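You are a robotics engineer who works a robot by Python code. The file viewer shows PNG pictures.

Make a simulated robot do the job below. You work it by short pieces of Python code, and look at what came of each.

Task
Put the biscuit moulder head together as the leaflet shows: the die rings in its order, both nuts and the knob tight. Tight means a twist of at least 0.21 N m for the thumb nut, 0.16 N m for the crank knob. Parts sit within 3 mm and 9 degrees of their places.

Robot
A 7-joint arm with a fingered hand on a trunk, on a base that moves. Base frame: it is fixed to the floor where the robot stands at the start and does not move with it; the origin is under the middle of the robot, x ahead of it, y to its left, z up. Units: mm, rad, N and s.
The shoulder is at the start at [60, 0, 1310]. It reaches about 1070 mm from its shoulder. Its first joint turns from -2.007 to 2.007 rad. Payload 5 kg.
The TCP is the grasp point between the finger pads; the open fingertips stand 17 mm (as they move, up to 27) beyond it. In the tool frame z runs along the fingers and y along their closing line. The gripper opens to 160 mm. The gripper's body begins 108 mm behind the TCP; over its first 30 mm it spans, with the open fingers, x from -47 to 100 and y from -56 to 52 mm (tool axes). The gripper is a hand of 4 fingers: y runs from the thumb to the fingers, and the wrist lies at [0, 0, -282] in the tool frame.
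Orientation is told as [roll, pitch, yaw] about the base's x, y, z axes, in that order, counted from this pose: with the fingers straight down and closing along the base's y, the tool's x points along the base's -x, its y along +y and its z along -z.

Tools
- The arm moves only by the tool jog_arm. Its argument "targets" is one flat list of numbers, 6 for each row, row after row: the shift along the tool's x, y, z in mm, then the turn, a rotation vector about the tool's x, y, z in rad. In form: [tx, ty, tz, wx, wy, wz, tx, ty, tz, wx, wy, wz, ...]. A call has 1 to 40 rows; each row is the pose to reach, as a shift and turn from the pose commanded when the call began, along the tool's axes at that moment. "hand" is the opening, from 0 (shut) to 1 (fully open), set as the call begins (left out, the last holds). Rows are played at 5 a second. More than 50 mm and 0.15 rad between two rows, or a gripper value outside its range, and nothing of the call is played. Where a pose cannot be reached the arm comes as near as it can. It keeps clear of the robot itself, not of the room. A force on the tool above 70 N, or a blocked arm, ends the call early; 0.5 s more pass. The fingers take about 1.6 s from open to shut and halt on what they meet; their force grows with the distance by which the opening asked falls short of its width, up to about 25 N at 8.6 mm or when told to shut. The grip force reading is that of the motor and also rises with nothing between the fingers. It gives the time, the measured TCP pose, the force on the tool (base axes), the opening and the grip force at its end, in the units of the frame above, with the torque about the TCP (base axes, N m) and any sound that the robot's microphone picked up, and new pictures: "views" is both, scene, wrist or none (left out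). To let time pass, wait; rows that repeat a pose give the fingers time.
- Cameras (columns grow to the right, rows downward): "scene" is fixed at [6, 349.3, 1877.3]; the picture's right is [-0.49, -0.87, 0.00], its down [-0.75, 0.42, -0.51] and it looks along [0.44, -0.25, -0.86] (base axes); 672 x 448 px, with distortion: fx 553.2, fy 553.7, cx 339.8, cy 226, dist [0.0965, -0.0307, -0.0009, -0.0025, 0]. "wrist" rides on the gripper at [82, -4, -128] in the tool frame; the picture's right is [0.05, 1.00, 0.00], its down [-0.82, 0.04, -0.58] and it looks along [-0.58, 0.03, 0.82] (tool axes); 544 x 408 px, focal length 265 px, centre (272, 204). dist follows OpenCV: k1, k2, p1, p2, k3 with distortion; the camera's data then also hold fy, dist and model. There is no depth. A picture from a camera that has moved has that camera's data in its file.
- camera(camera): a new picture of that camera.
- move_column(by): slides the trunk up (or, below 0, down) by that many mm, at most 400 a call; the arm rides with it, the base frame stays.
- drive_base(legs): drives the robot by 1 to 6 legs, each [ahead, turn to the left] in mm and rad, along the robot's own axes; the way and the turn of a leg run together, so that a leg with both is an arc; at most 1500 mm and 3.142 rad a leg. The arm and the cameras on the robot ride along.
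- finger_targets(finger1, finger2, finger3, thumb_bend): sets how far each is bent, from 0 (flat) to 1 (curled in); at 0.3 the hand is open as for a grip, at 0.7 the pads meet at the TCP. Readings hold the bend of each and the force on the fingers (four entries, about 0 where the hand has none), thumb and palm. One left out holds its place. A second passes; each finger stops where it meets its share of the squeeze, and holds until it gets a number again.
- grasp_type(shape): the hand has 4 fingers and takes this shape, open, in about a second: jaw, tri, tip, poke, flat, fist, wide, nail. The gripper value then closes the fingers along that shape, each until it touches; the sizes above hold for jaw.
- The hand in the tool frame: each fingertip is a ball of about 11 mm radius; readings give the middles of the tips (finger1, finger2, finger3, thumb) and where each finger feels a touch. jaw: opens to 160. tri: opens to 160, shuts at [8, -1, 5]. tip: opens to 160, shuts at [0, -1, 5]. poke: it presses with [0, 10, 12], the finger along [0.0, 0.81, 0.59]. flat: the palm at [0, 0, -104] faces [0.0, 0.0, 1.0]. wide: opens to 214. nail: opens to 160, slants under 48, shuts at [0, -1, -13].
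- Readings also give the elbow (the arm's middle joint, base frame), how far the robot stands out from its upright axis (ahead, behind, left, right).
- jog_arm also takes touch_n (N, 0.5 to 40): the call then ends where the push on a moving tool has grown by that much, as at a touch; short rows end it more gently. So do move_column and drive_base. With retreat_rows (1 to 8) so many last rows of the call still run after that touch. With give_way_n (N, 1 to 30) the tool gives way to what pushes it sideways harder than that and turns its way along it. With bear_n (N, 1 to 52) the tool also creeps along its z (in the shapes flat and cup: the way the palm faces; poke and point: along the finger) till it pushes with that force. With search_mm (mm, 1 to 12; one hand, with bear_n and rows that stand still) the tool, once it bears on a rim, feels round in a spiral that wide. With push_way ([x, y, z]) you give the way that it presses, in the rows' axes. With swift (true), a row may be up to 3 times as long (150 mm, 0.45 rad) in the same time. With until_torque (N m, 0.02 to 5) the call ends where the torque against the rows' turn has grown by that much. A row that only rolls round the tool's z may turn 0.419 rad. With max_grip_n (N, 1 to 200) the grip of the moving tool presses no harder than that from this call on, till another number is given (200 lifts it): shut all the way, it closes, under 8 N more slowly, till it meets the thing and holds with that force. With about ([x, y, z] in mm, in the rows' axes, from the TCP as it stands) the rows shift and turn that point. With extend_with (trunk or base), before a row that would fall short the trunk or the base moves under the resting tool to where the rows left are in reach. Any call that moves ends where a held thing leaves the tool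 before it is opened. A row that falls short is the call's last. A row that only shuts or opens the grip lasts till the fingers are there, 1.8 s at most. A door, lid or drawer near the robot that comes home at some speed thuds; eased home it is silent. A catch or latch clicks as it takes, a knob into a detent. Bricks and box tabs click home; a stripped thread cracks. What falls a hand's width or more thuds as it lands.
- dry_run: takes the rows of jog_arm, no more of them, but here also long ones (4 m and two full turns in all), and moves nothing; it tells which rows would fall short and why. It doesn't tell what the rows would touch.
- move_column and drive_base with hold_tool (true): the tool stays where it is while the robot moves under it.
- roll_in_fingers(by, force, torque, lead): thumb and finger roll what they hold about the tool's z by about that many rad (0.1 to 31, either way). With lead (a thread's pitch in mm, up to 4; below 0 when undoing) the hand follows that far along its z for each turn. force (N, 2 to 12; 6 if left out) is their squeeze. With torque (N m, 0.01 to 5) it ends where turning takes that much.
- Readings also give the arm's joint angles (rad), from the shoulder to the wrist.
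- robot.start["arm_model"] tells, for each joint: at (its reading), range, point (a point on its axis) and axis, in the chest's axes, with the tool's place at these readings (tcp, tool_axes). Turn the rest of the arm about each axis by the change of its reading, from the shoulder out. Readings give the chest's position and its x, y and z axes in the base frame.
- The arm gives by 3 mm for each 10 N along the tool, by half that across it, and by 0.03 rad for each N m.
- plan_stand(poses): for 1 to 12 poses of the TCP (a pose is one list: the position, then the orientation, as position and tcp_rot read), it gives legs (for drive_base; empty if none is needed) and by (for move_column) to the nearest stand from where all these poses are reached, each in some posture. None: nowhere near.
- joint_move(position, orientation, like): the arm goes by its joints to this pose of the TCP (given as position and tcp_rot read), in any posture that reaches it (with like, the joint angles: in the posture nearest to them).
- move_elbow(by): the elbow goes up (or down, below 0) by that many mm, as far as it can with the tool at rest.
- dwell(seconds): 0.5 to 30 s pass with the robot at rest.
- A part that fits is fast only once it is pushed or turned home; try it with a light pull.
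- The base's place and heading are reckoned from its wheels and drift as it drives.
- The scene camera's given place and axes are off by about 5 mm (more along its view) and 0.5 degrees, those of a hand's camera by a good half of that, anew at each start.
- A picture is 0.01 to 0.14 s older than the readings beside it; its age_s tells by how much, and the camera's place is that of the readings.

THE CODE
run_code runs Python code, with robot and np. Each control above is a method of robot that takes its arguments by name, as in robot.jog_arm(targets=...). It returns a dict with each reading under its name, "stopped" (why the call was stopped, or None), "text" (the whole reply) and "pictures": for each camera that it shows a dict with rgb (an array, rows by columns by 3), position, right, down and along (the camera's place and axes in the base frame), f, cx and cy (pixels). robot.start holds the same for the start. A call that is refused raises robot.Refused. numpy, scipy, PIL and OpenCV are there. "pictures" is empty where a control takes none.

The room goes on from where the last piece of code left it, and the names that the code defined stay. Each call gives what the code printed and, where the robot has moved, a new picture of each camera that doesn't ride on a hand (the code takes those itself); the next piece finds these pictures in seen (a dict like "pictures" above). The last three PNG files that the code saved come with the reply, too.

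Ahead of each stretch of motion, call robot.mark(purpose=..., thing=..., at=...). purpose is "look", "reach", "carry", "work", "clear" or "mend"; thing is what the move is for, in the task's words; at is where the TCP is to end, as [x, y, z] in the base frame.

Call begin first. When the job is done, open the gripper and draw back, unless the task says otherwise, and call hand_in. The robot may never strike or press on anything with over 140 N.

Request:
begin()

```text
The code runs in /workdir/runs/start0.
t: 0.0
position: [158.2, -599.8, 1073.7]
tcp_rot: [0.0, 0.0, 0.002]
wrist_force: [0.3, -0.8, 0.1]
moment: [0.0, 0.0, -0.04]
gripper_width: 160.0
finger_force: 0.0
shape: jaw
bend: [0.3, 0.3, 0.3, 0.3]
finger forces: [0.0, 0.0, 0.0, 0.0, 0.1, 0.1]
fingertips: [[30.0, 89.6, 7.1], [-0.2, 90.2, 7.5], [-29.9, 89.8, 6.2], [-0.3, -91.7, 3.7]]
joint angles: [0.628, 1.607, -1.712, 1.564, 0.88, 2.121, 1.796]
elbow: [349.2, -261.4, 1299.6]
trunk travel left (down, up): [-919.0, 71.0]
robot x, y, heading: [-2.3, 1.3, 0.003]
stands out: [428.0, 302.0, 345.0, 708.0]
chest position: [-0.7, -0.2, 1309.3]
chest axes: [[1.0, 0.0, 0.0], [0.0, 1.0, 0.0002], [0.0, -0.0002, 1.0]]
at 0 s; pictures: scene
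```

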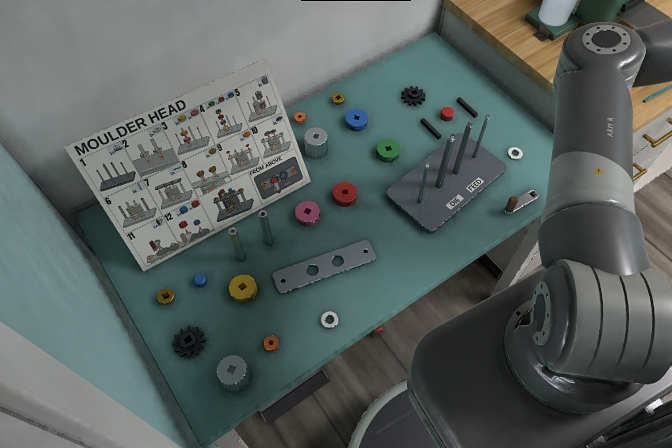

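```python
import json
from PIL import Image
s=robot.start
for k,v in s.items():
    if k not in('pictures',): print(k, v)
p=s['pictures']['scene']
print({k:v for k,v in p.items() if k!='rgb'})
im=Image.fromarray(p['rgb'])
im.crop((50,50,330,280)).resize((1400,1150),Image.LANCZOS).save('a.png')
im.resize((1680,1120),Image.LANCZOS).save('b.png')
r=robot.camera(camera='wrist')
print({k:v for k,v in r['pictures']['wrist'].items() if k!='rgb'})
Image.fromarray(r['pictures']['wrist']['rgb']).save('w.png')
```

```text
stopped None
text t: 0.0
position: [158.2, -599.8, 1073.7]
tcp_rot: [0.0, 0.0, 0.002]
wrist_force: [0.3, -0.8, 0.1]
moment: [0.0, 0.0, -0.04]
gripper_width: 160.0
finger_force: 0.0
shape: jaw
bend: [0.3, 0.3, 0.3, 0.3]
finger forces: [0.0, 0.0, 0.0, 0.0, 0.1, 0.1]
fingertips: [[30.0, 89.6, 7.1], [-0.2, 90.2, 7.5], [-29.9, 89.8, 6.2], [-0.3, -91.7, 3.7]]
joint angles: [0.628, 1.607, -1.712, 1.564, 0.88, 2.121, 1.796]
elbow: [349.2, -261.4, 1299.6]
trunk travel left (down, up): [-919.0, 71.0]
robot x, y, heading: [-2.3, 1.3, 0.003]
stands out: [428.0, 302.0, 345.0, 708.0]
chest position: [-0.7, -0.2, 1309.3]
chest axes: [[1.0, 0.0, 0.0], [0.0, 1.0, 0.0002], [0.0, -0.0002, 1.0]]
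t 0.0
position [158.2, -599.8, 1073.7]
tcp_rot [0.0, 0.0, 0.002]
wrist_force [0.3, -0.8, 0.1]
moment [0.0, 0.0, -0.04]
gripper_width 160.0
finger_force 0.0
shape jaw
bend [0.3, 0.3, 0.3, 0.3]
finger forces [0.0, 0.0, 0.0, 0.0, 0.1, 0.1]
fingertips [[30.0, 89.6, 7.1], [-0.2, 90.2, 7.5], [-29.9, 89.8, 6.2], [-0.3, -91.7, 3.7]]
joint angles [0.628, 1.607, -1.712, 1.564, 0.88, 2.121, 1.796]
elbow [349.2, -261.4, 1299.6]
trunk travel left (down, up) [-919.0, 71.0]
robot x, y, heading [-2.3, 1.3, 0.003]
stands out [428.0, 302.0, 345.0, 708.0]
chest position [-0.7, -0.2, 1309.3]
chest axes [[1.0, 0.0, 0.0], [0.0, 1.0, 0.0002], [0.0, -0.0002, 1.0]]
arm_model {'at': [0.62849, 1.60675, -1.71287, 1.56329, 0.87965, 2.1197, 1.79612], 'range': [[-1.95477, 1.95477], [-0.31416, 2.70526], [-2.56563, 2.56563], [0.03491, 2.56563], [-2.86234, 2.86234], [-2.86234, 2.86234], [-3.00197, 3.00197]], 'point': [[60.0, 0.2, -99.9], [60.0, 0.2, 0.1], [153.8, -68.0, -4.1], [349.9, -258.9, -8.2], [310.1, -383.5, 8.1], [157.2, -599.6, 45.9], [157.2, -599.6, -24.1]], 'axis': [[0.0, -0.0002, -1.0], [0.5879, 0.8089, -0.0001], [0.8084, -0.5875, -0.0358], [-0.1119, -0.0937, -0.9893], [-0.5718, -0.8082, 0.1413], [0.1946, -0.8439, -0.4999], [0.0, -0.0003, -1.0]], 'slides': [False, False, False, False, False, False, False], 'tcp': [157.2, -599.7, -235.8], 'tool_axes': [[-1.0, -0.0013, 0.0], [-0.0013, 1.0, -0.0003], [0.0, -0.0003, -1.0]]}
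{'position': array([   6. ,  349.3, 1877.3]), 'right': array([-0.4898, -0.8719,  0.    ]), 'down': array([-0.7502,  0.4214, -0.5096]), 'along': array([ 0.4443, -0.2496, -0.8604]), 'f': 553.2, 'cx': 339.8, 'cy': 226.0, 'fy': 553.7, 'dist': array([ 0.0965, -0.0307, -0.0009, -0.0025,  0.    ]), 'model': 'radial', 'age_s': 0.101}
{'position': array([  77.3, -605.3, 1201.1]), 'right': array([-0.0525,  0.9986,  0.0015]), 'down': array([0.8145, 0.0419, 0.5786]), 'along': array([ 0.5776,  0.0316, -0.8157]), 'f': 265.1, 'cx': 272.0, 'cy': 204.0, 'age_s': 0.017}
at 0 s; pictures: a.png, b.png, w.png
```

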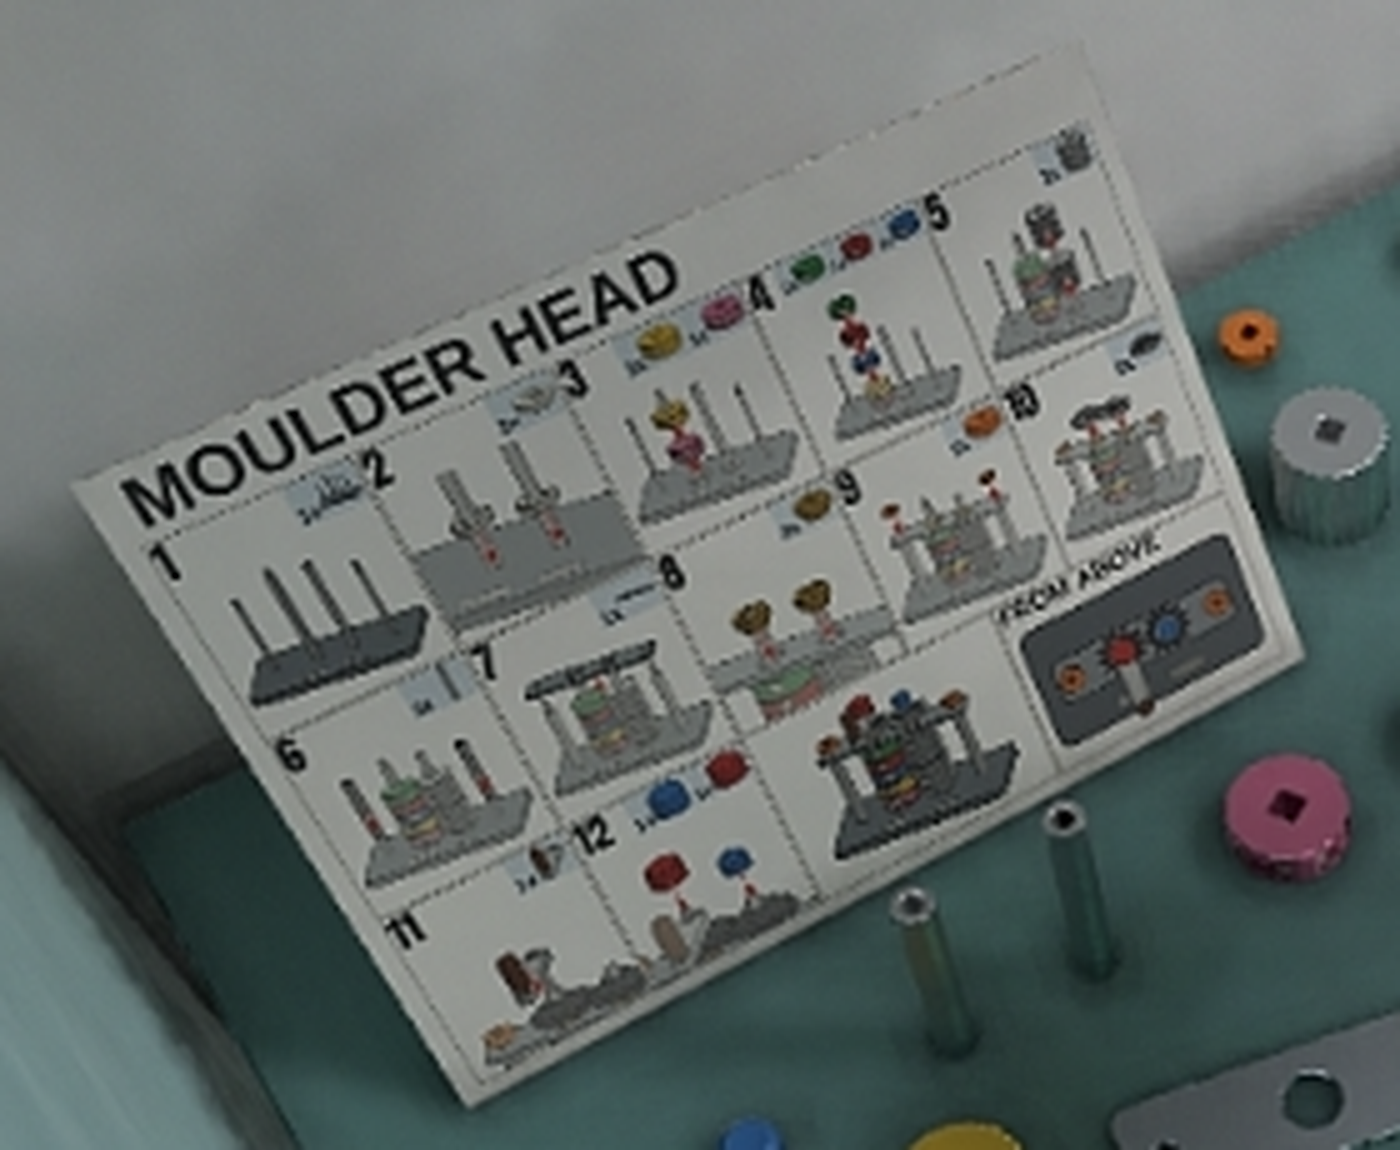

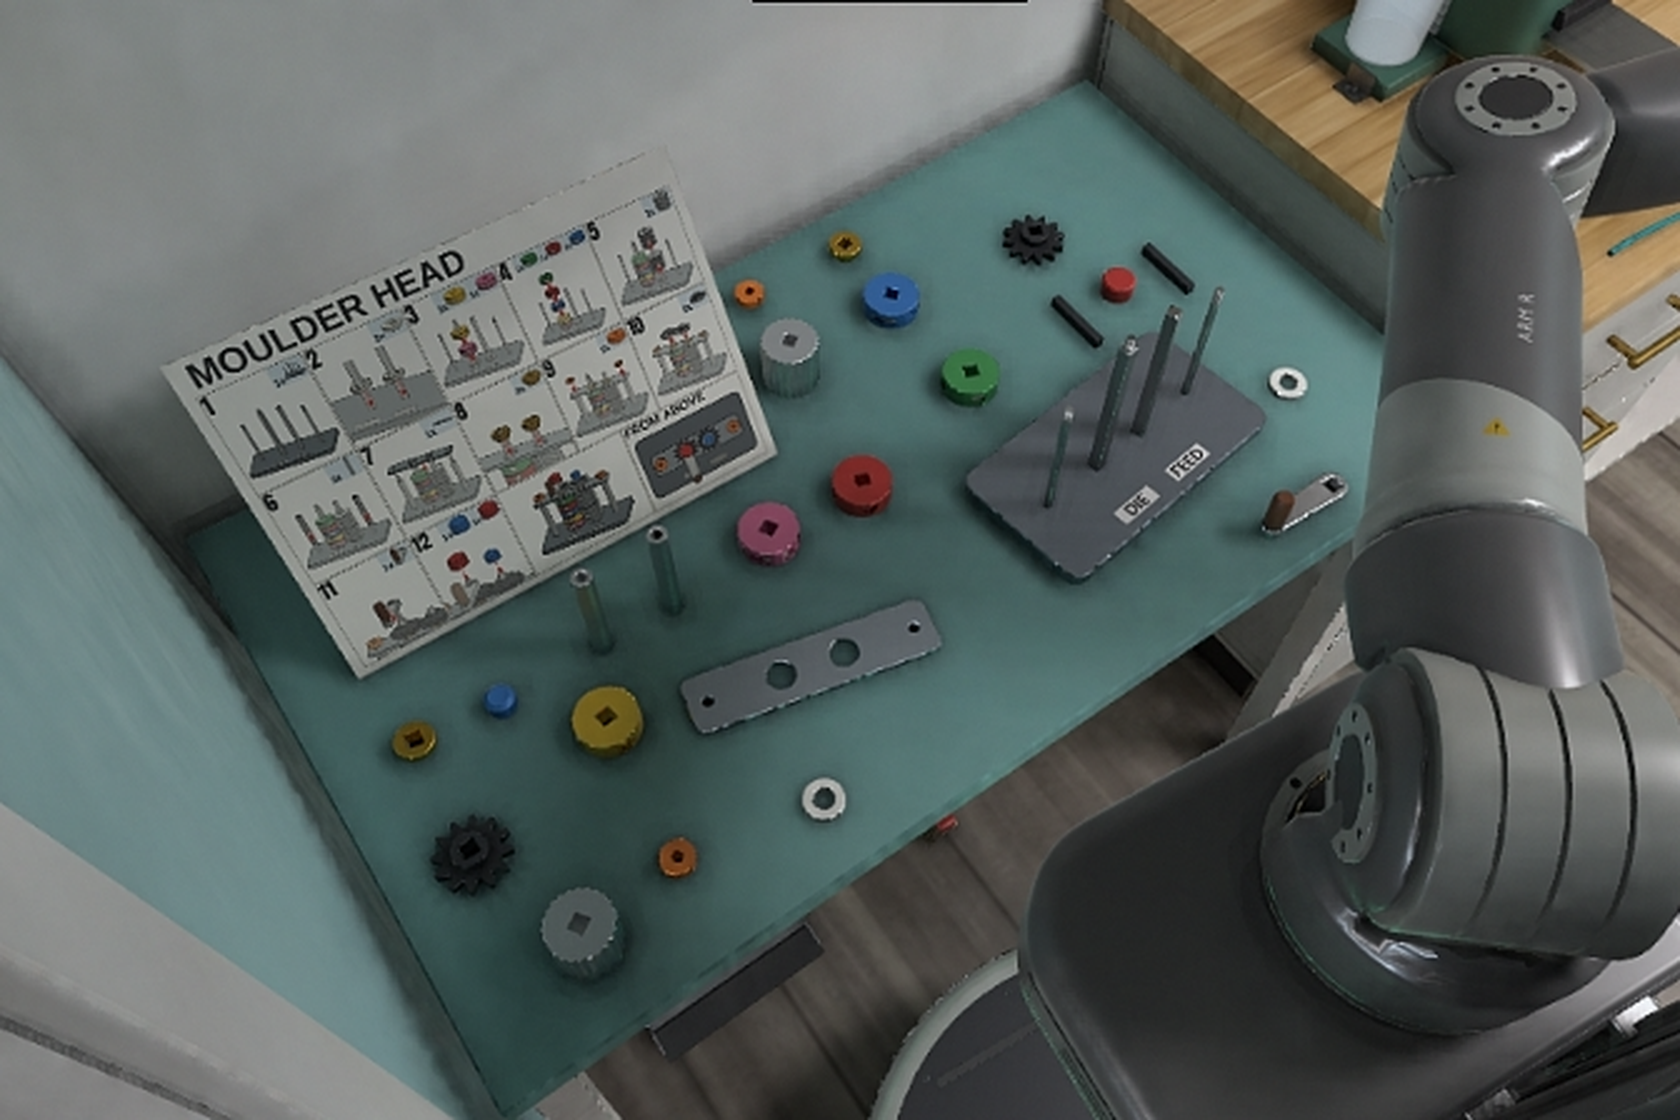

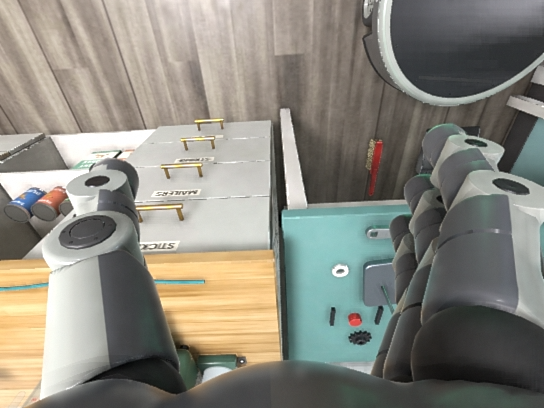

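```python
import cv2, time
from scipy.spatial.transform import Rotation as Rot
def ray(p,u,v):
    K=np.array([[p['f'],0,p['cx']],[0,p.get('fy',p['f']),p['cy']],[0,0,1.]])
    d=p.get('dist',None)
    if d is not None:
        xy=cv2.undistortPoints(np.array([[[u,v]]],float),K,np.array(d,float))[0,0]
    else: xy=np.array([(u-p['cx'])/p['f'],(v-p['cy'])/p['f']])
    r=xy[0]*np.array(p['right'])+xy[1]*np.array(p['down'])+np.array(p['along'])
    return np.array(p['position'],float), r/np.linalg.norm(r)
def onz(p,u,v,z):
    o,r=ray(p,u,v); return o+r*(z-o[2])/r[2]
def proj(p,X):
    X=np.atleast_2d(np.array(X,float))-np.array(p['position'])
    c=np.stack([X@np.array(p['right']),X@np.array(p['down']),X@np.array(p['along'])],1)
    x=c[:,0]/c[:,2];y=c[:,1]/c[:,2]
    d=p.get('dist',None)
    if d is not None:
        r2=x*x+y*y;k=1+d[0]*r2+d[1]*r2*r2+d[4]*r2**3
        x,y=x*k+2*d[2]*x*y+d[3]*(r2+2*x*x), y*k+d[2]*(r2+2*y*y)+2*d[3]*x*y
    return np.stack([p['cx']+p['f']*x,p['cy']+p.get('fy',p['f'])*y],1)
def tri(obs):
    A=np.zeros((3,3));b=np.zeros(3)
    rs=[ray(*o) for o in obs]
    for o,r in rs:
        M=np.eye(3)-np.outer(r,r);A+=M;b+=M@o
    X=np.linalg.solve(A,b)
    return X,[float(np.linalg.norm(np.cross(X-o,r))) for o,r in rs]
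def avgpic(cam,n=6):
    ps=[robot.camera(camera=cam)['pictures'][cam] for i in range(n)]
    p=dict(ps[-1]);p['rgb']=np.mean([q['rgb'].astype(float) for q in ps],0).round().astype(np.uint8)
    p['std']=np.std([q['rgb'].astype(float) for q in ps],0).mean()
    return p
S0=avgpic('scene',10);W0=avgpic('wrist',4)
print(S0['std'],W0['std'])
def crop(p,x0,y0,x1,y1,k,name,grid=0,gain=1.0):
    a=p['rgb'] if isinstance(p,dict) else p
    a=np.clip(a.astype(float)*gain,0,255).astype(np.uint8)
    im=Image.fromarray(a).crop((x0,y0,x1,y1)).resize(((x1-x0)*k,(y1-y0)*k),Image.BICUBIC)
    if grid:
        from PIL import ImageDraw
        d=ImageDraw.Draw(im)
        for x in range((x0//grid+1)*grid,x1,grid):
            X=(x-x0+0.5)*k; d.line([X,0,X,8],fill=(255,255,0)); d.text((X+2,8),str(x),fill=(255,255,0))
            for y in range((y0//grid+1)*grid,y1,grid):
                Y=(y-y0+0.5)*k; d.ellipse([X-1,Y-1,X+1,Y+1],fill=(255,255,0))
        for y in range((y0//grid+1)*grid,y1,grid):
            Y=(y-y0+0.5)*k; d.line([0,Y,8,Y],fill=(255,255,0)); d.text((10,Y-5),str(y),fill=(255,255,0))
    im.save(name);return im
# rectify leaflet
src=np.float32([[50+72/5,50+483/5],[50+1080/5,50+42/5],[50+1305/5,50+658/5],[50+470/5,50+1107/5]])-0.5
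M=cv2.getPerspectiveTransform(src,np.float32([[0,0],[1600,0],[1600,1130],[0,1130]]))
L=cv2.warpPerspective(S0['rgb'],M,(1600,1130),flags=cv2.INTER_LANCZOS4)
Image.fromarray(np.clip(L*1.6,0,255).astype(np.uint8)).save('a.png')
crop(S0,370,70,560,250,7,'b.png',10,1.3)
crop(W0,300,210,420,360,8,'c.png',10)
```

```text
0.70601720493571 4.817451789083914
at 0 s; pictures: a.png, b.png, c.png
```

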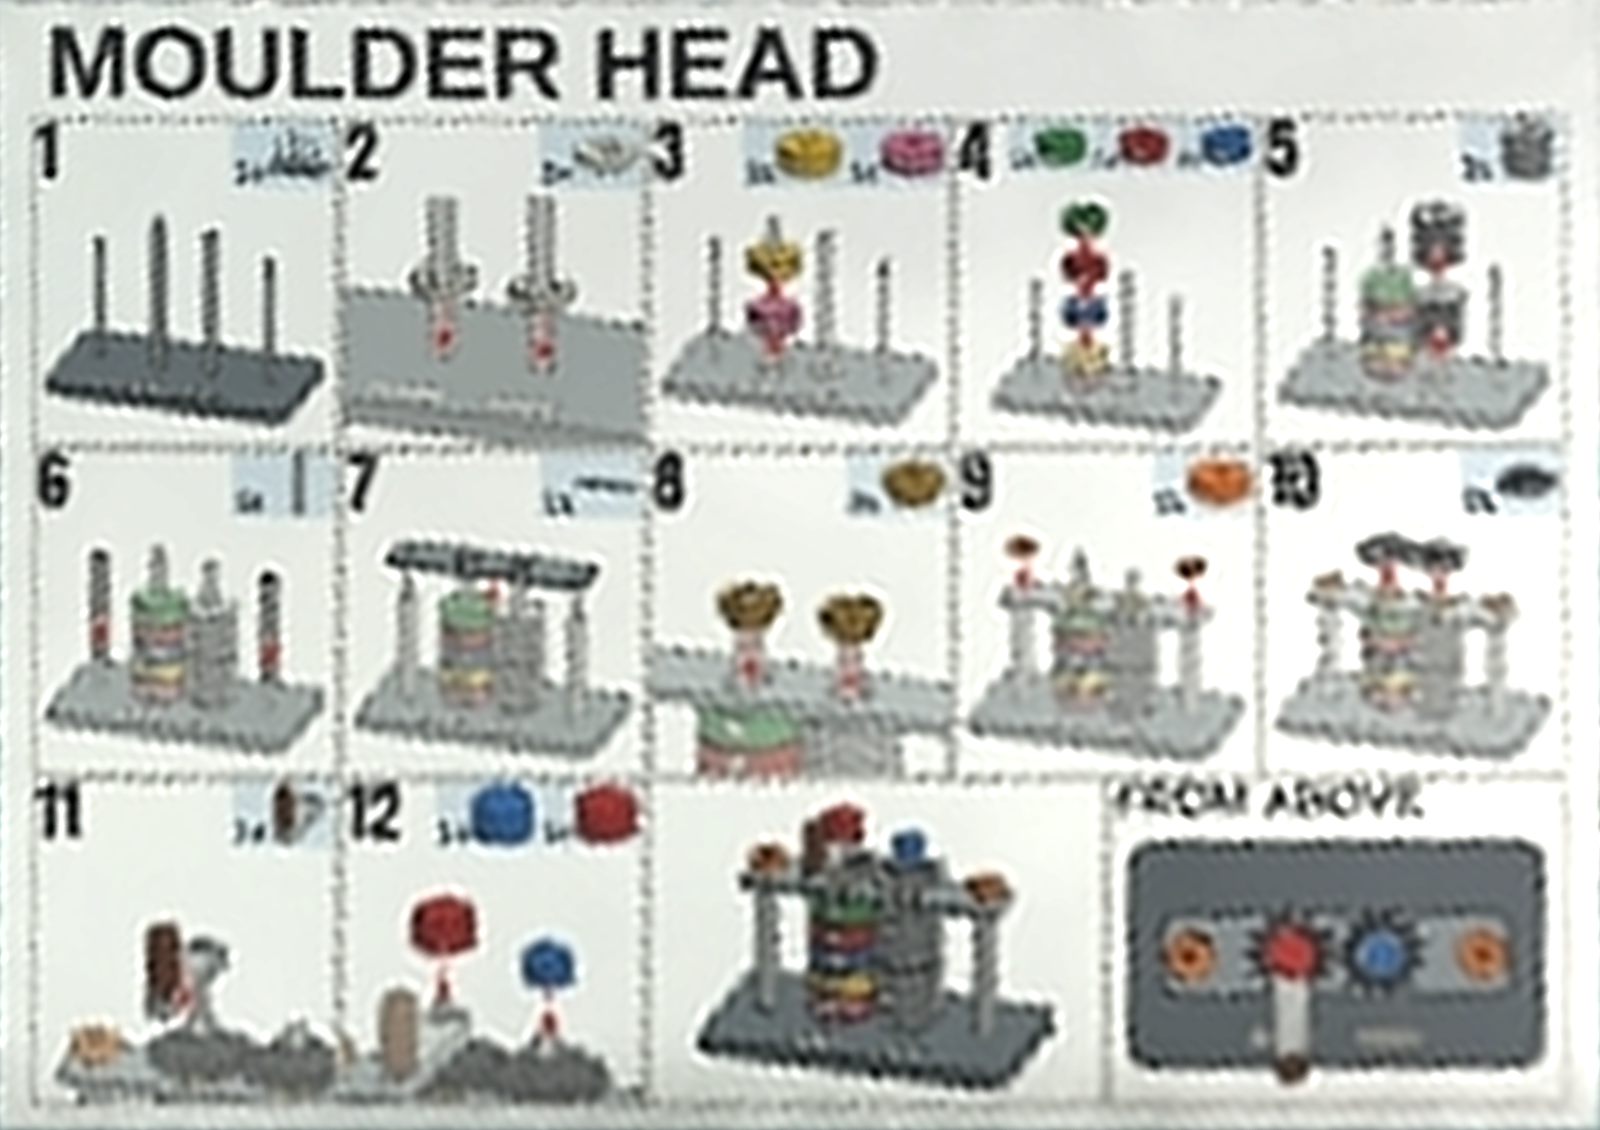

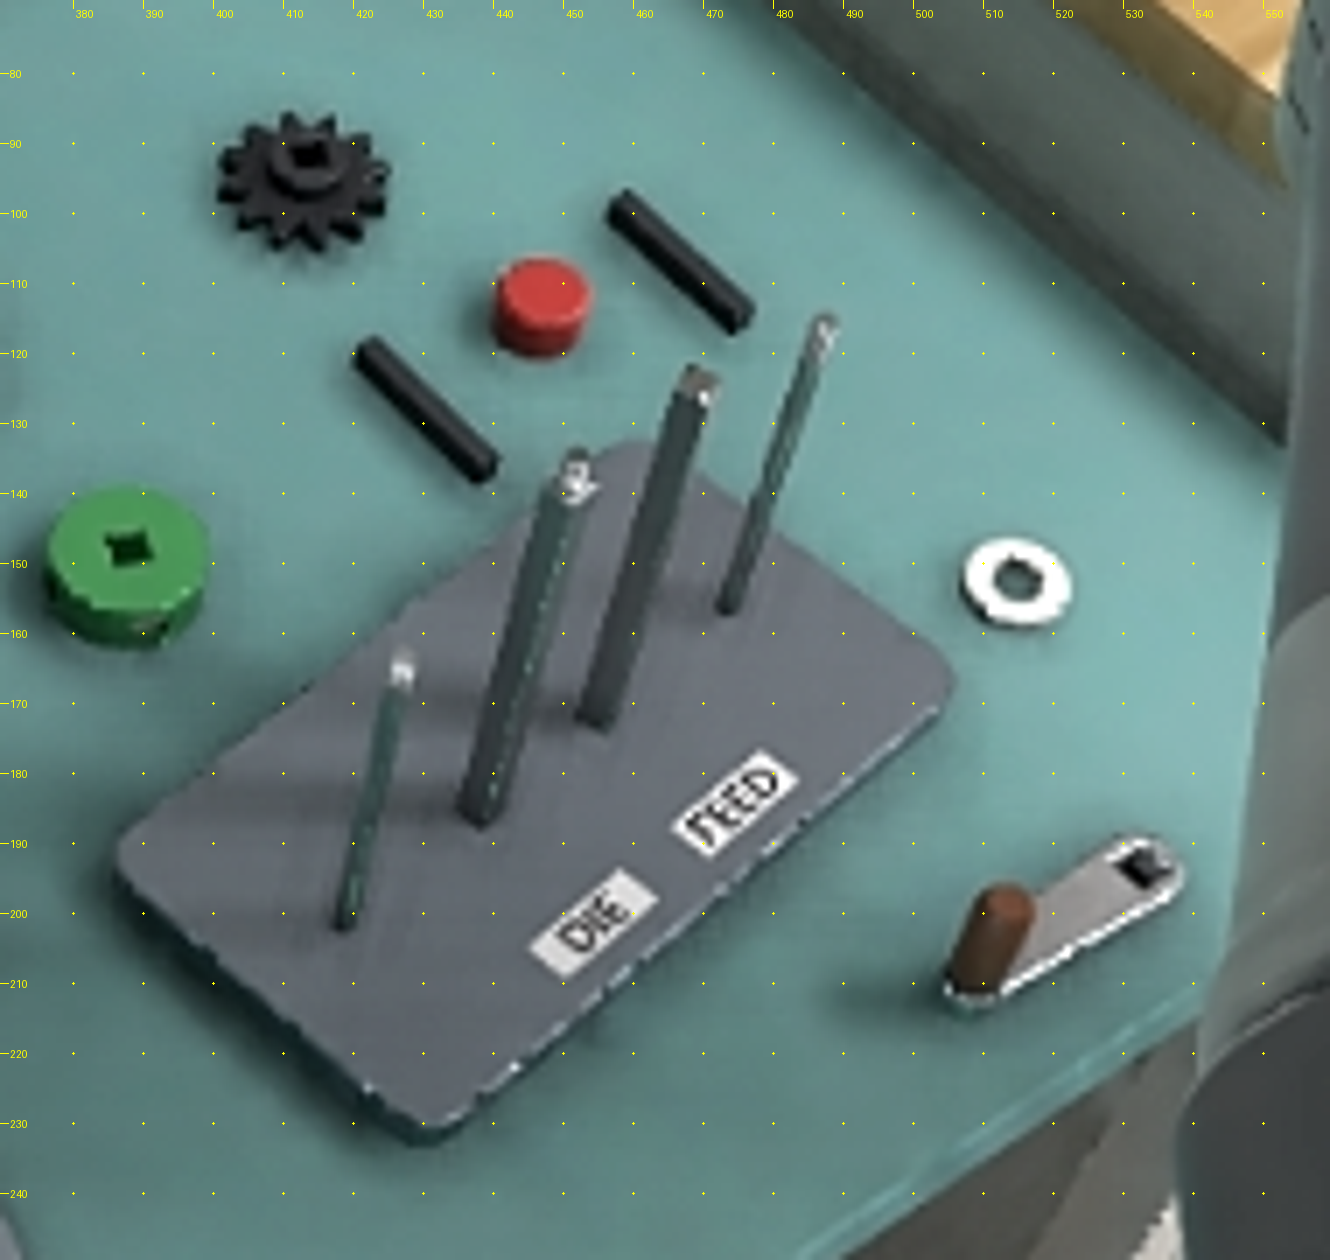

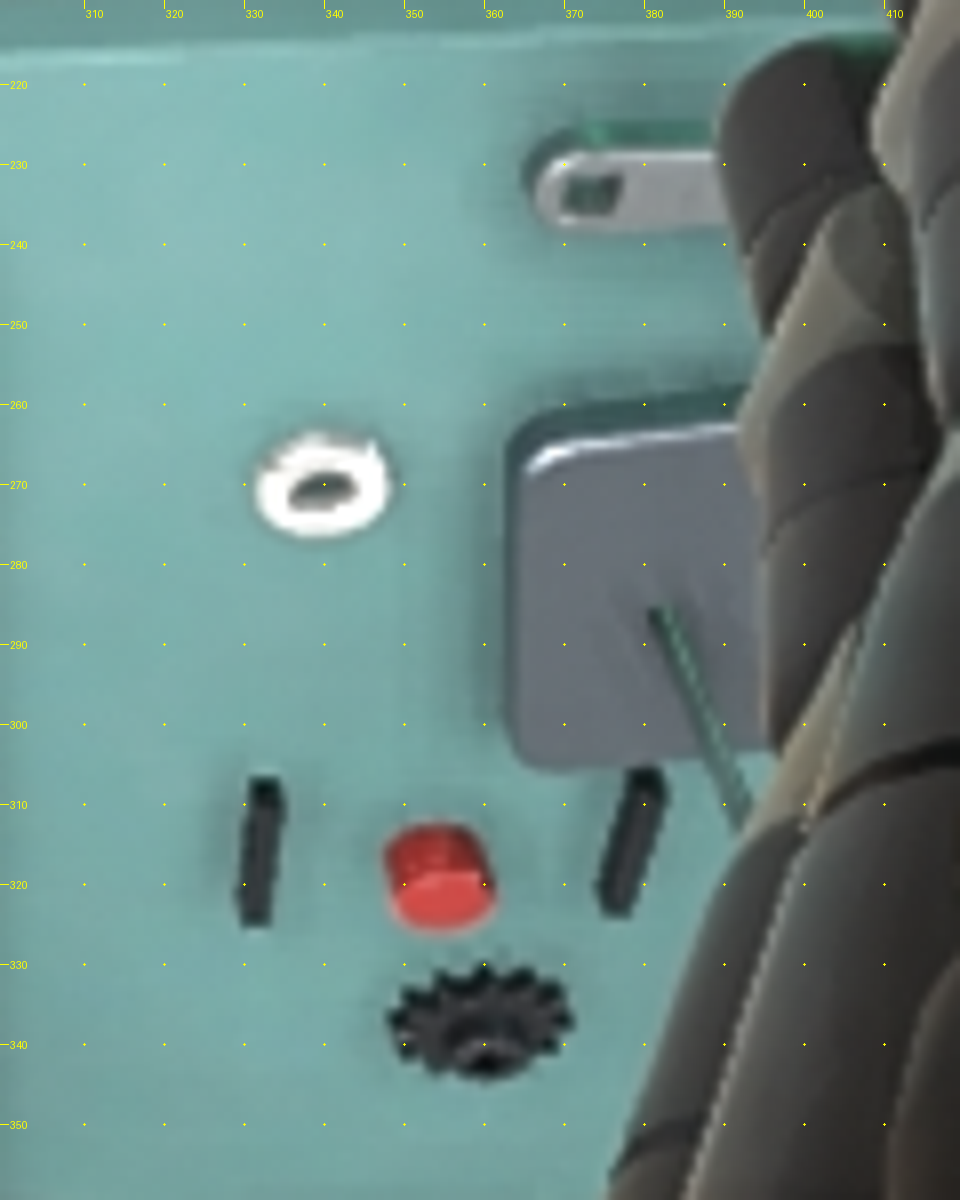

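```python
for n,a,b in [('washer',(514.8,152.3),(339.9,270.8)),('knob',(447.2,111.5),(355,322)),('gear',(413.6,91.5),(360.5,342)),('crankhole',(532.8,193.5),(373.5,233.5)),('studR foot',(473.5,156.3),(382,286)),('bar',(466.6,106.3),(332,316.5)),('bar2',(430.4,127.5),(378.5,315))]:
    print(n,*tri([(S0,*a),(W0,*b)]))
crop(S0,140,190,390,410,6,'a.png',10,1.5)
crop(S0,270,70,420,240,8,'b.png',10,1.3)
```

```text
washer [ 530.48610126 -430.2997996   807.64727218] [0.7470068989455759, 0.7470068989457093]
knob [ 710.9973803  -356.63476571  818.96861918] [0.4459137637587946, 0.4459137637588505]
gear [ 807.7230144  -318.86502585  820.54330881] [0.9733106045577586, 0.9733106045576589]
crankhole [ 413.82822844 -388.35440403  812.00359286] [0.4895500218747471, 0.4895500218750604]
studR foot [ 563.32004491 -329.85305511  819.37740567] [0.8789453791048972, 0.8789453791048037]
bar [ 707.24649838 -415.62980366  808.39565193] [1.1102891043301204, 1.1102891043300216]
bar2 [ 694.37035183 -296.6790456   808.68530247] [1.3331479652509814, 1.3331479652507925]
at 0 s; pictures: a.png, b.png
```

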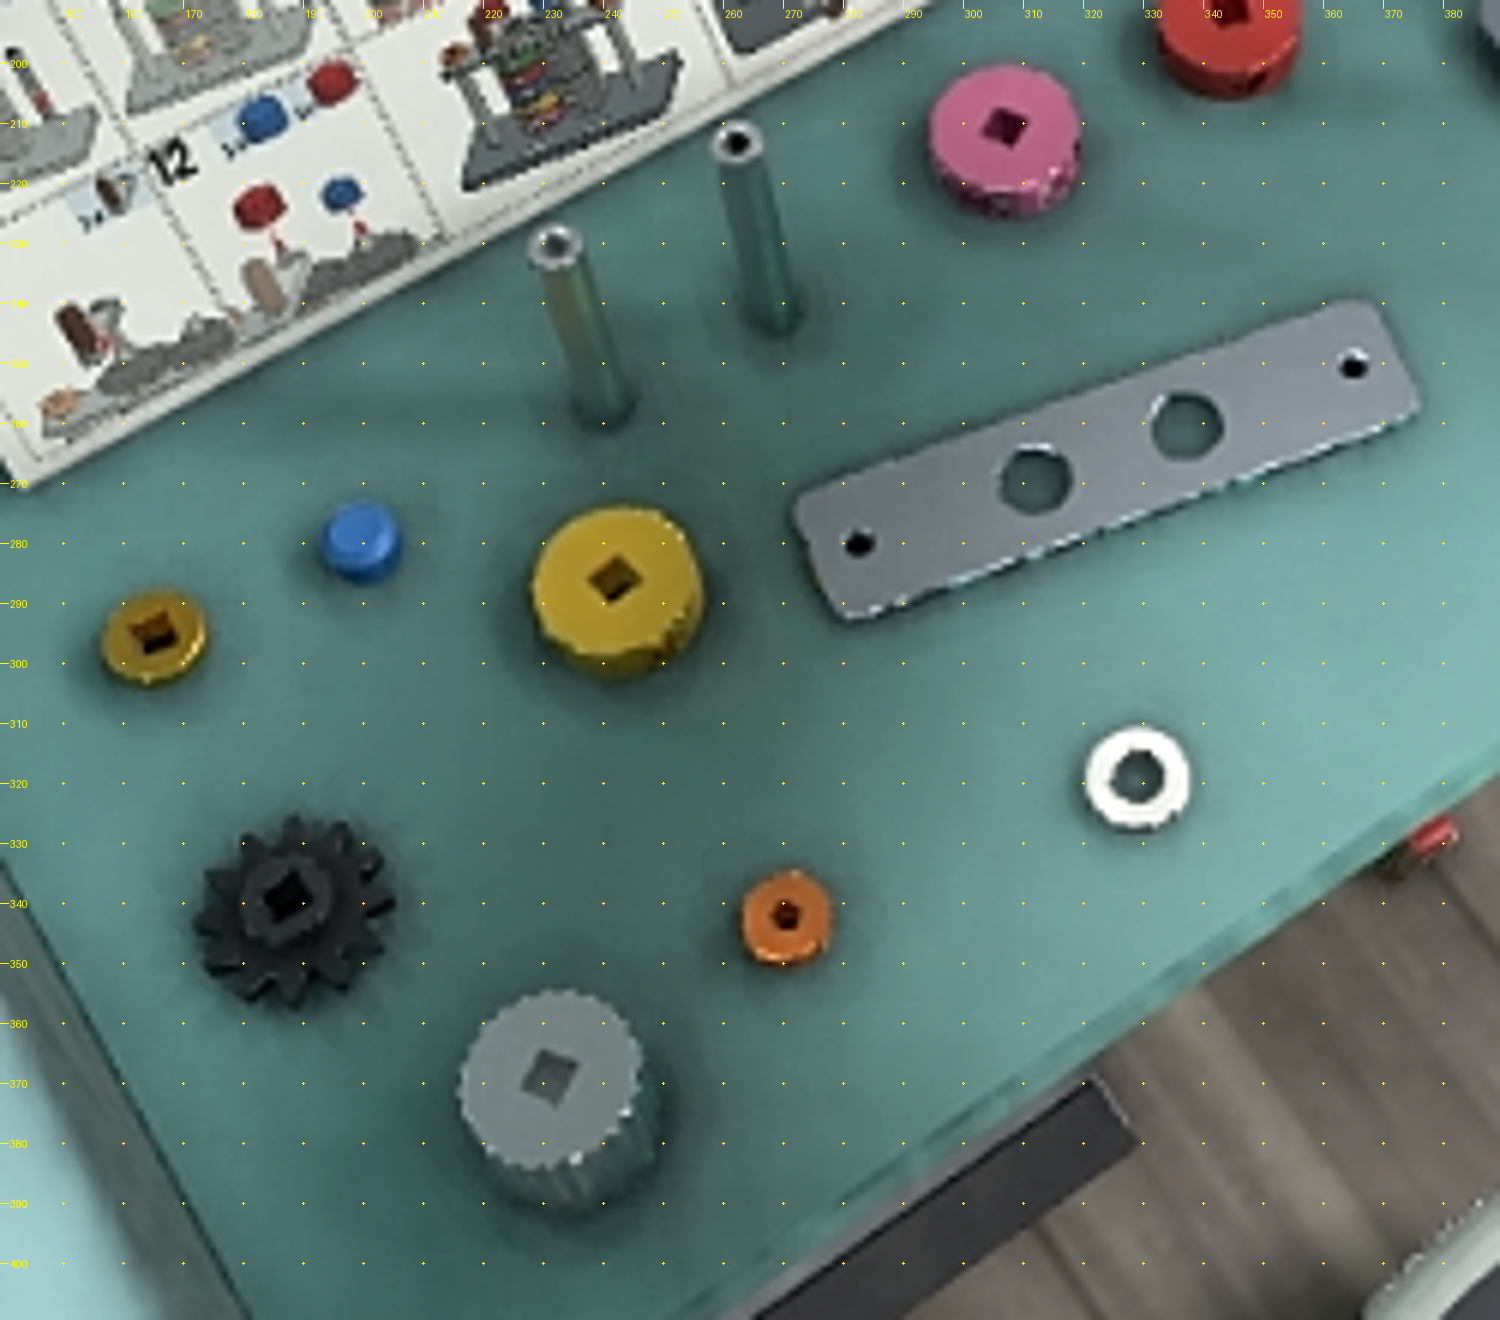

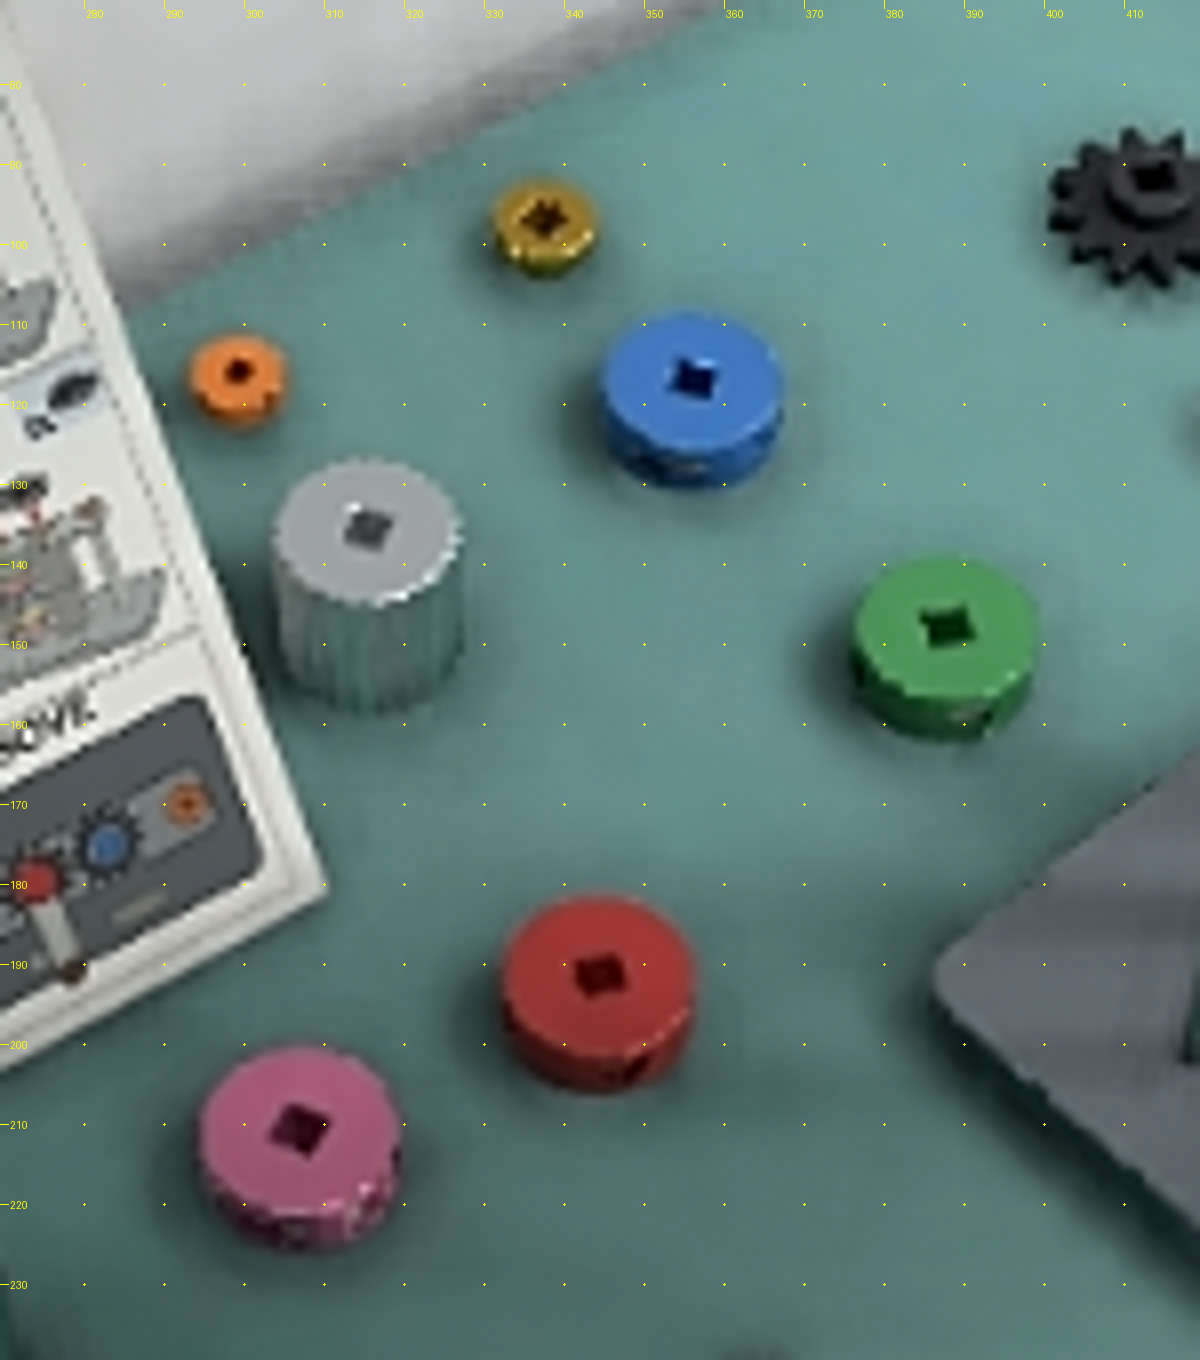

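```python
ZT=802
P={'washerR':(514.8,152.3,6),'washerL':(329,319,6),'pink':(306.8,210.6,22),'yellow':(241.8,286,22),'blue':(356,116.9,22),'red':(344.4,191.2,22),'green':(387.8,147.9,22),
'rollA':(315.3,135.6,55),'rollB':(231,369,55),'spA':(262.3,213.2,115),'spB':(231.9,230.3,115),'spAfoot':(268.5,242,0),'spBfoot':(240,257.5,0),'brL':(282.6,280.2,8),'brM1':(312.2,269.5,8),'brM2':(337.3,260.5,8),'brR':(365,250.6,8),
'bushA':(337.4,96.8,14),'bushB':(165.2,295.2,14),'nutA':(299.3,115.7,14),'nutB':(270.4,342,14),'gearA':(413.6,91.5,18),'gearB':(187.3,339.2,18),'crankhole':(532.8,193.5,8),'crankhandle':(513.8,199,45),'knob':(447.2,111.5,18),'cap':(199.5,279,16),
'studL':(418.6,201.3,14),'die':(438.3,185.2,14),'feed':(454.6,171.8,14),'studR':(473.5,156.3,14)}
for k,(u,v,h) in P.items(): print(k,onz(S0,u,v,ZT+h).round(1))
def height(p,foot,top,z0):
    F=onz(p,*foot,z0);o,r=ray(p,*top)
    t=((F-o)[:2]@r[:2])/(r[:2]@r[:2]);X=o+t*r
    return X.round(1),(X-F).round(1)
print('studL',height(S0,(418.6,201.3),(427,163.5),ZT+14))
print('die',height(S0,(438.3,185.2),(452,135),ZT+14),height(S0,(438.3,185.2),(451,139),ZT+14))
print('feed',height(S0,(454.6,171.8),(469,124),ZT+14))
print('studR',height(S0,(473.5,156.3),(487.5,115.7),ZT+14))
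print('spA',height(S0,(268.5,242),(262.3,213.2),ZT),height(S0,(240,257.5),(231.9,230.3),ZT))
def topview(p,z,x0,x1,y0,y1,res,name=None,gain=1,grid=0):
    # picture: up=+x, left=+y
    xs=np.arange(x1,x0,-res);ys=np.arange(y1,y0,-res)
    Y,X=np.meshgrid(ys,xs)
    uv=proj(p,np.stack([X.ravel(),Y.ravel(),np.full(X.size,z)],1)).reshape(X.shape+(2,)).astype(np.float32)
    a=cv2.remap(p['rgb'],uv[...,0],uv[...,1],cv2.INTER_CUBIC)
    a=np.clip(a.astype(float)*gain,0,255).astype(np.uint8)
    im=Image.fromarray(a)
    if grid:
        from PIL import ImageDraw
        d=ImageDraw.Draw(im)
        for x in np.arange(np.ceil(x0/grid)*grid,x1,grid):
            d.text((2,(x1-x)/res-5),'%d'%x,fill=(255,255,0))
            for y in np.arange(np.ceil(y0/grid)*grid,y1,grid):
                U,V=(y1-y)/res,(x1-x)/res;d.ellipse([U-1,V-1,U+1,V+1],fill=(255,255,0))
        for y in np.arange(np.ceil(y0/grid)*grid,y1,grid): d.text(((y1-y)/res-8,2),'%d'%y,fill=(255,255,0))
    if name: im.save(name)
    return im
topview(S0,ZT+14,300,1000,-600,650,0.75,'a.png',1.4,50)
```

```text
washerR [ 531.1 -430.7  808. ]
washerL [376.9 166.1 808. ]
pink [621.3  88.7 824. ]
yellow [523.4 291.2 824. ]
blue [ 805.5 -146.3  824. ]
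red [625.7 -11.  824. ]
green [ 683.6 -164.1  824. ]
rollA [777.6 -17.8 857. ]
rollB [364.  377.8 857. ]
spA [605.7 193.7 917. ]
spB [598.8 263.6 917. ]
spAfoot [602.7 195.3 802. ]
spBfoot [598.2 265.7 802. ]
brL [500.3 210.3 810. ]
brM1 [491.8 144.1 810. ]
brM2 [484.3  86.8 810. ]
brR [475.8  22.2 810. ]
bushA [ 893.2 -142.2  816. ]
bushB [585.5 434.6 816. ]
nutA [884.5 -27.6 816. ]
nutB [389.2 290.9 816. ]
gearA [ 809.2 -320.1  820. ]
gearB [473.4 429.3 820. ]
crankhole [ 415.1 -390.1  810. ]
crankhandle [ 409.8 -319.2  847. ]
knob [ 710.8 -356.3  820. ]
cap [584.3 360.6 818. ]
studL [ 522.9 -147.9  816. ]
die [ 537.8 -212.3  816. ]
feed [ 550.7 -267.2  816. ]
studR [ 566.  -332.7  816. ]
studL (array([ 523.1, -147.7,  958. ]), array([  0.2,   0.2, 142. ]))
die (array([ 537.7, -212.4,  994.4]), array([-2.000e-01, -1.000e-01,  1.784e+02])) (array([ 537.5, -212.5,  981.9]), array([ -0.3,  -0.3, 165.9]))
feed (array([ 551. , -267. ,  983.4]), array([  0.3,   0.2, 167.4]))
studR (array([ 565.8, -332.8,  957.7]), array([-2.000e-01, -1.000e-01,  1.417e+02]))
spA (array([602.5, 194.5, 922.1]), array([ -0.2,  -0.8, 120.1])) (array([597.9, 263.7, 918.4]), array([ -0.3,  -1.9, 116.4]))
at 0 s; pictures: a.png
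```

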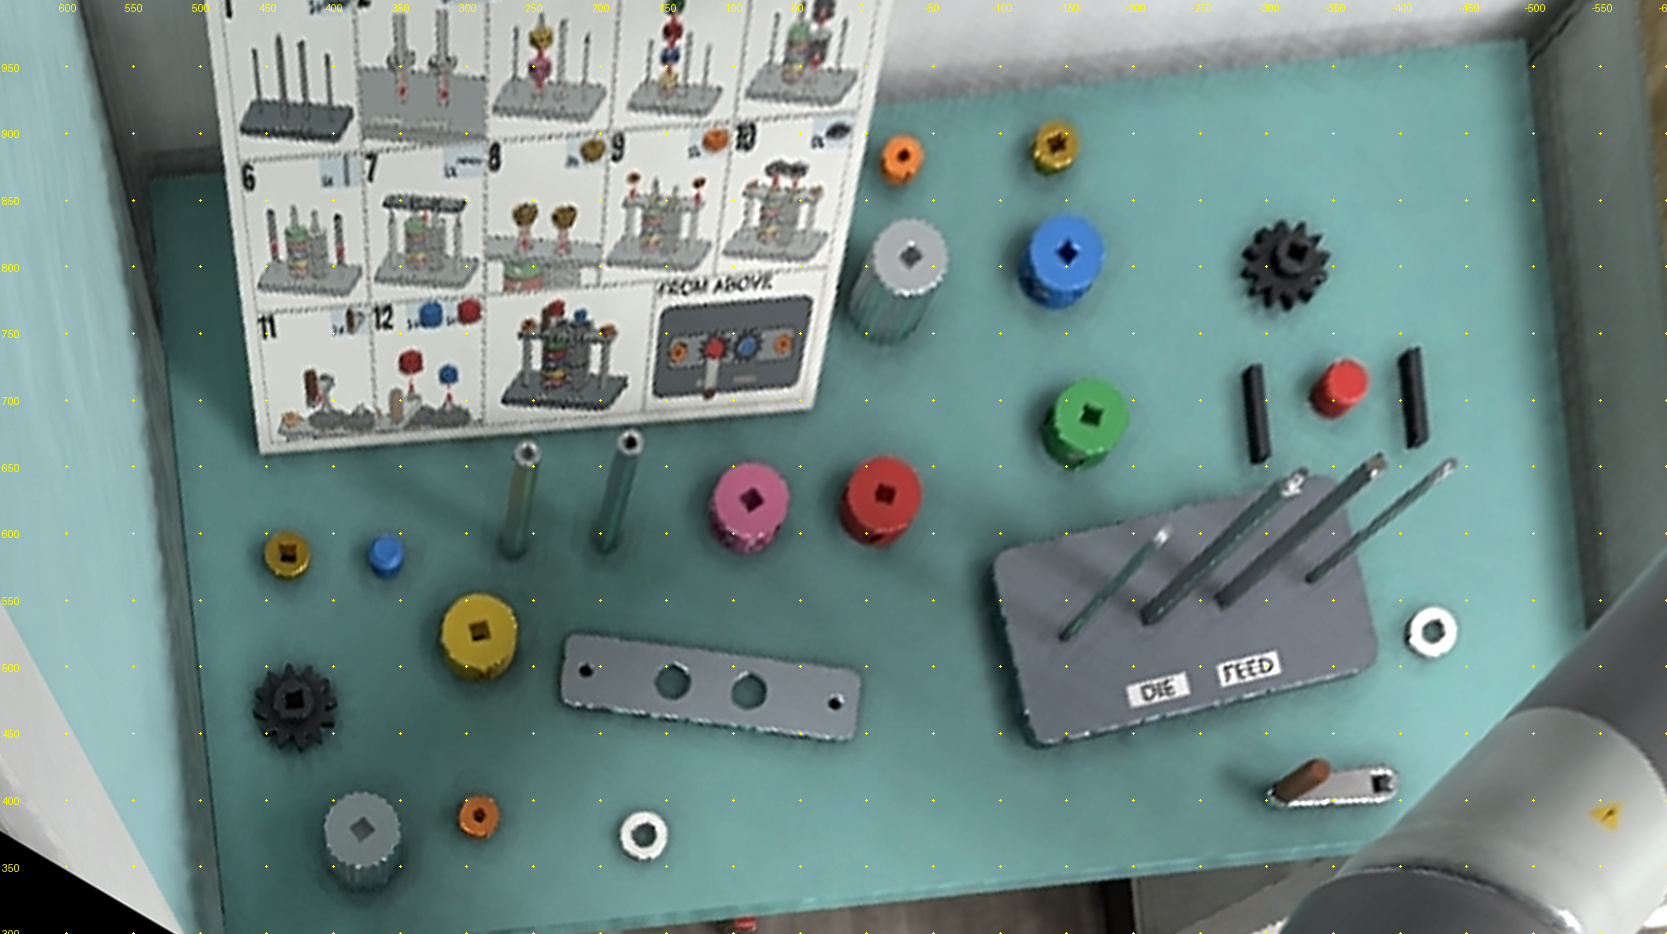

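```python
print('red thing',onz(W0,375,142,15).round(),onz(W0,372,195,15).round(), tri([(S0,378,329),(W0,377,143)]))
print('base rim',[onz(W0,u,v,z).round() for (u,v) in [(450,106),(410,95),(368,45),(500,95)] for z in (250,)])
print('chest',[onz(S0,u,v,1150).round() for (u,v) in [(410,370),(420,345),(480,303),(530,278),(415,430)]])
print('table edge',[onz(S0,u,v,802).round() for (u,v) in [(205,443),(330,358),(400,310),(540,211)]])
print('legs',onz(W0,286,112,0).round(),onz(W0,510,100,0).round())
print('leaflet bottom',onz(S0,143.5,271,802).round(),onz(S0,310.5,181,802).round())
for a,b in [((143.5,271),(64,146)),((310.5,181),(265.5,58))]:
    F=onz(S0,*a,802)
    for z in (1000,1050,1100): print(z,onz(S0,*b,z).round(),np.linalg.norm(onz(S0,*b,z)-F).round())
poses=[[893,-142,812,0,0,0],[884,-28,812,0,0,0],[809,-320,812,0,0,0],[364,378,840,0,0,0],[377,166,808,0,0,0],[415,-360,808,0,0,0],[585,435,812,0,0,0],[538,-212,1040,0,0,-1.34],[523,-148,1040,0,0,-1.34]]
r=robot.plan_stand(poses=poses);print(r['text'])
crop(W0,260,0,544,230,4,'a.png',20)
```

```text
red thing [535. -94.  15.] [831. -27.  15.] (array([527.77099226, -95.52639451,  43.24414489]), [0.539478331809617, 0.5394783318096188])
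base rim [array([300.,  30., 250.]), array([ 272., -123.,  250.]), array([ 135., -304.,  250.]), array([256., 184., 250.])]
chest [array([ 144.,  165., 1150.]), array([ 166.,  135., 1150.]), array([ 176.,   28., 1150.]), array([ 172.,  -57., 1150.]), array([  79.,  201., 1150.])]
table edge [array([283., 472., 802.]), array([307., 202., 802.]), array([324.,  28., 802.]), array([ 373., -379.,  802.])]
legs [ 423. -523.    0.] [321. 446.   0.]
leaflet bottom [669. 456. 802.] [703.  37. 802.]
1000 [ 882.  477. 1000.] 292.0
1050 [ 832.  469. 1050.] 297.0
1100 [ 782.  462. 1100.] 319.0
1000 [ 916.   26. 1000.] 291.0
1050 [ 865.   45. 1050.] 296.0
1100 [ 813.   63. 1100.] 319.0
legs: [[0.0, -0.464], [167.7, 0.0], [0.0, 0.464]]
by: -100.0
at 0 s; pictures: scene, a.png
```

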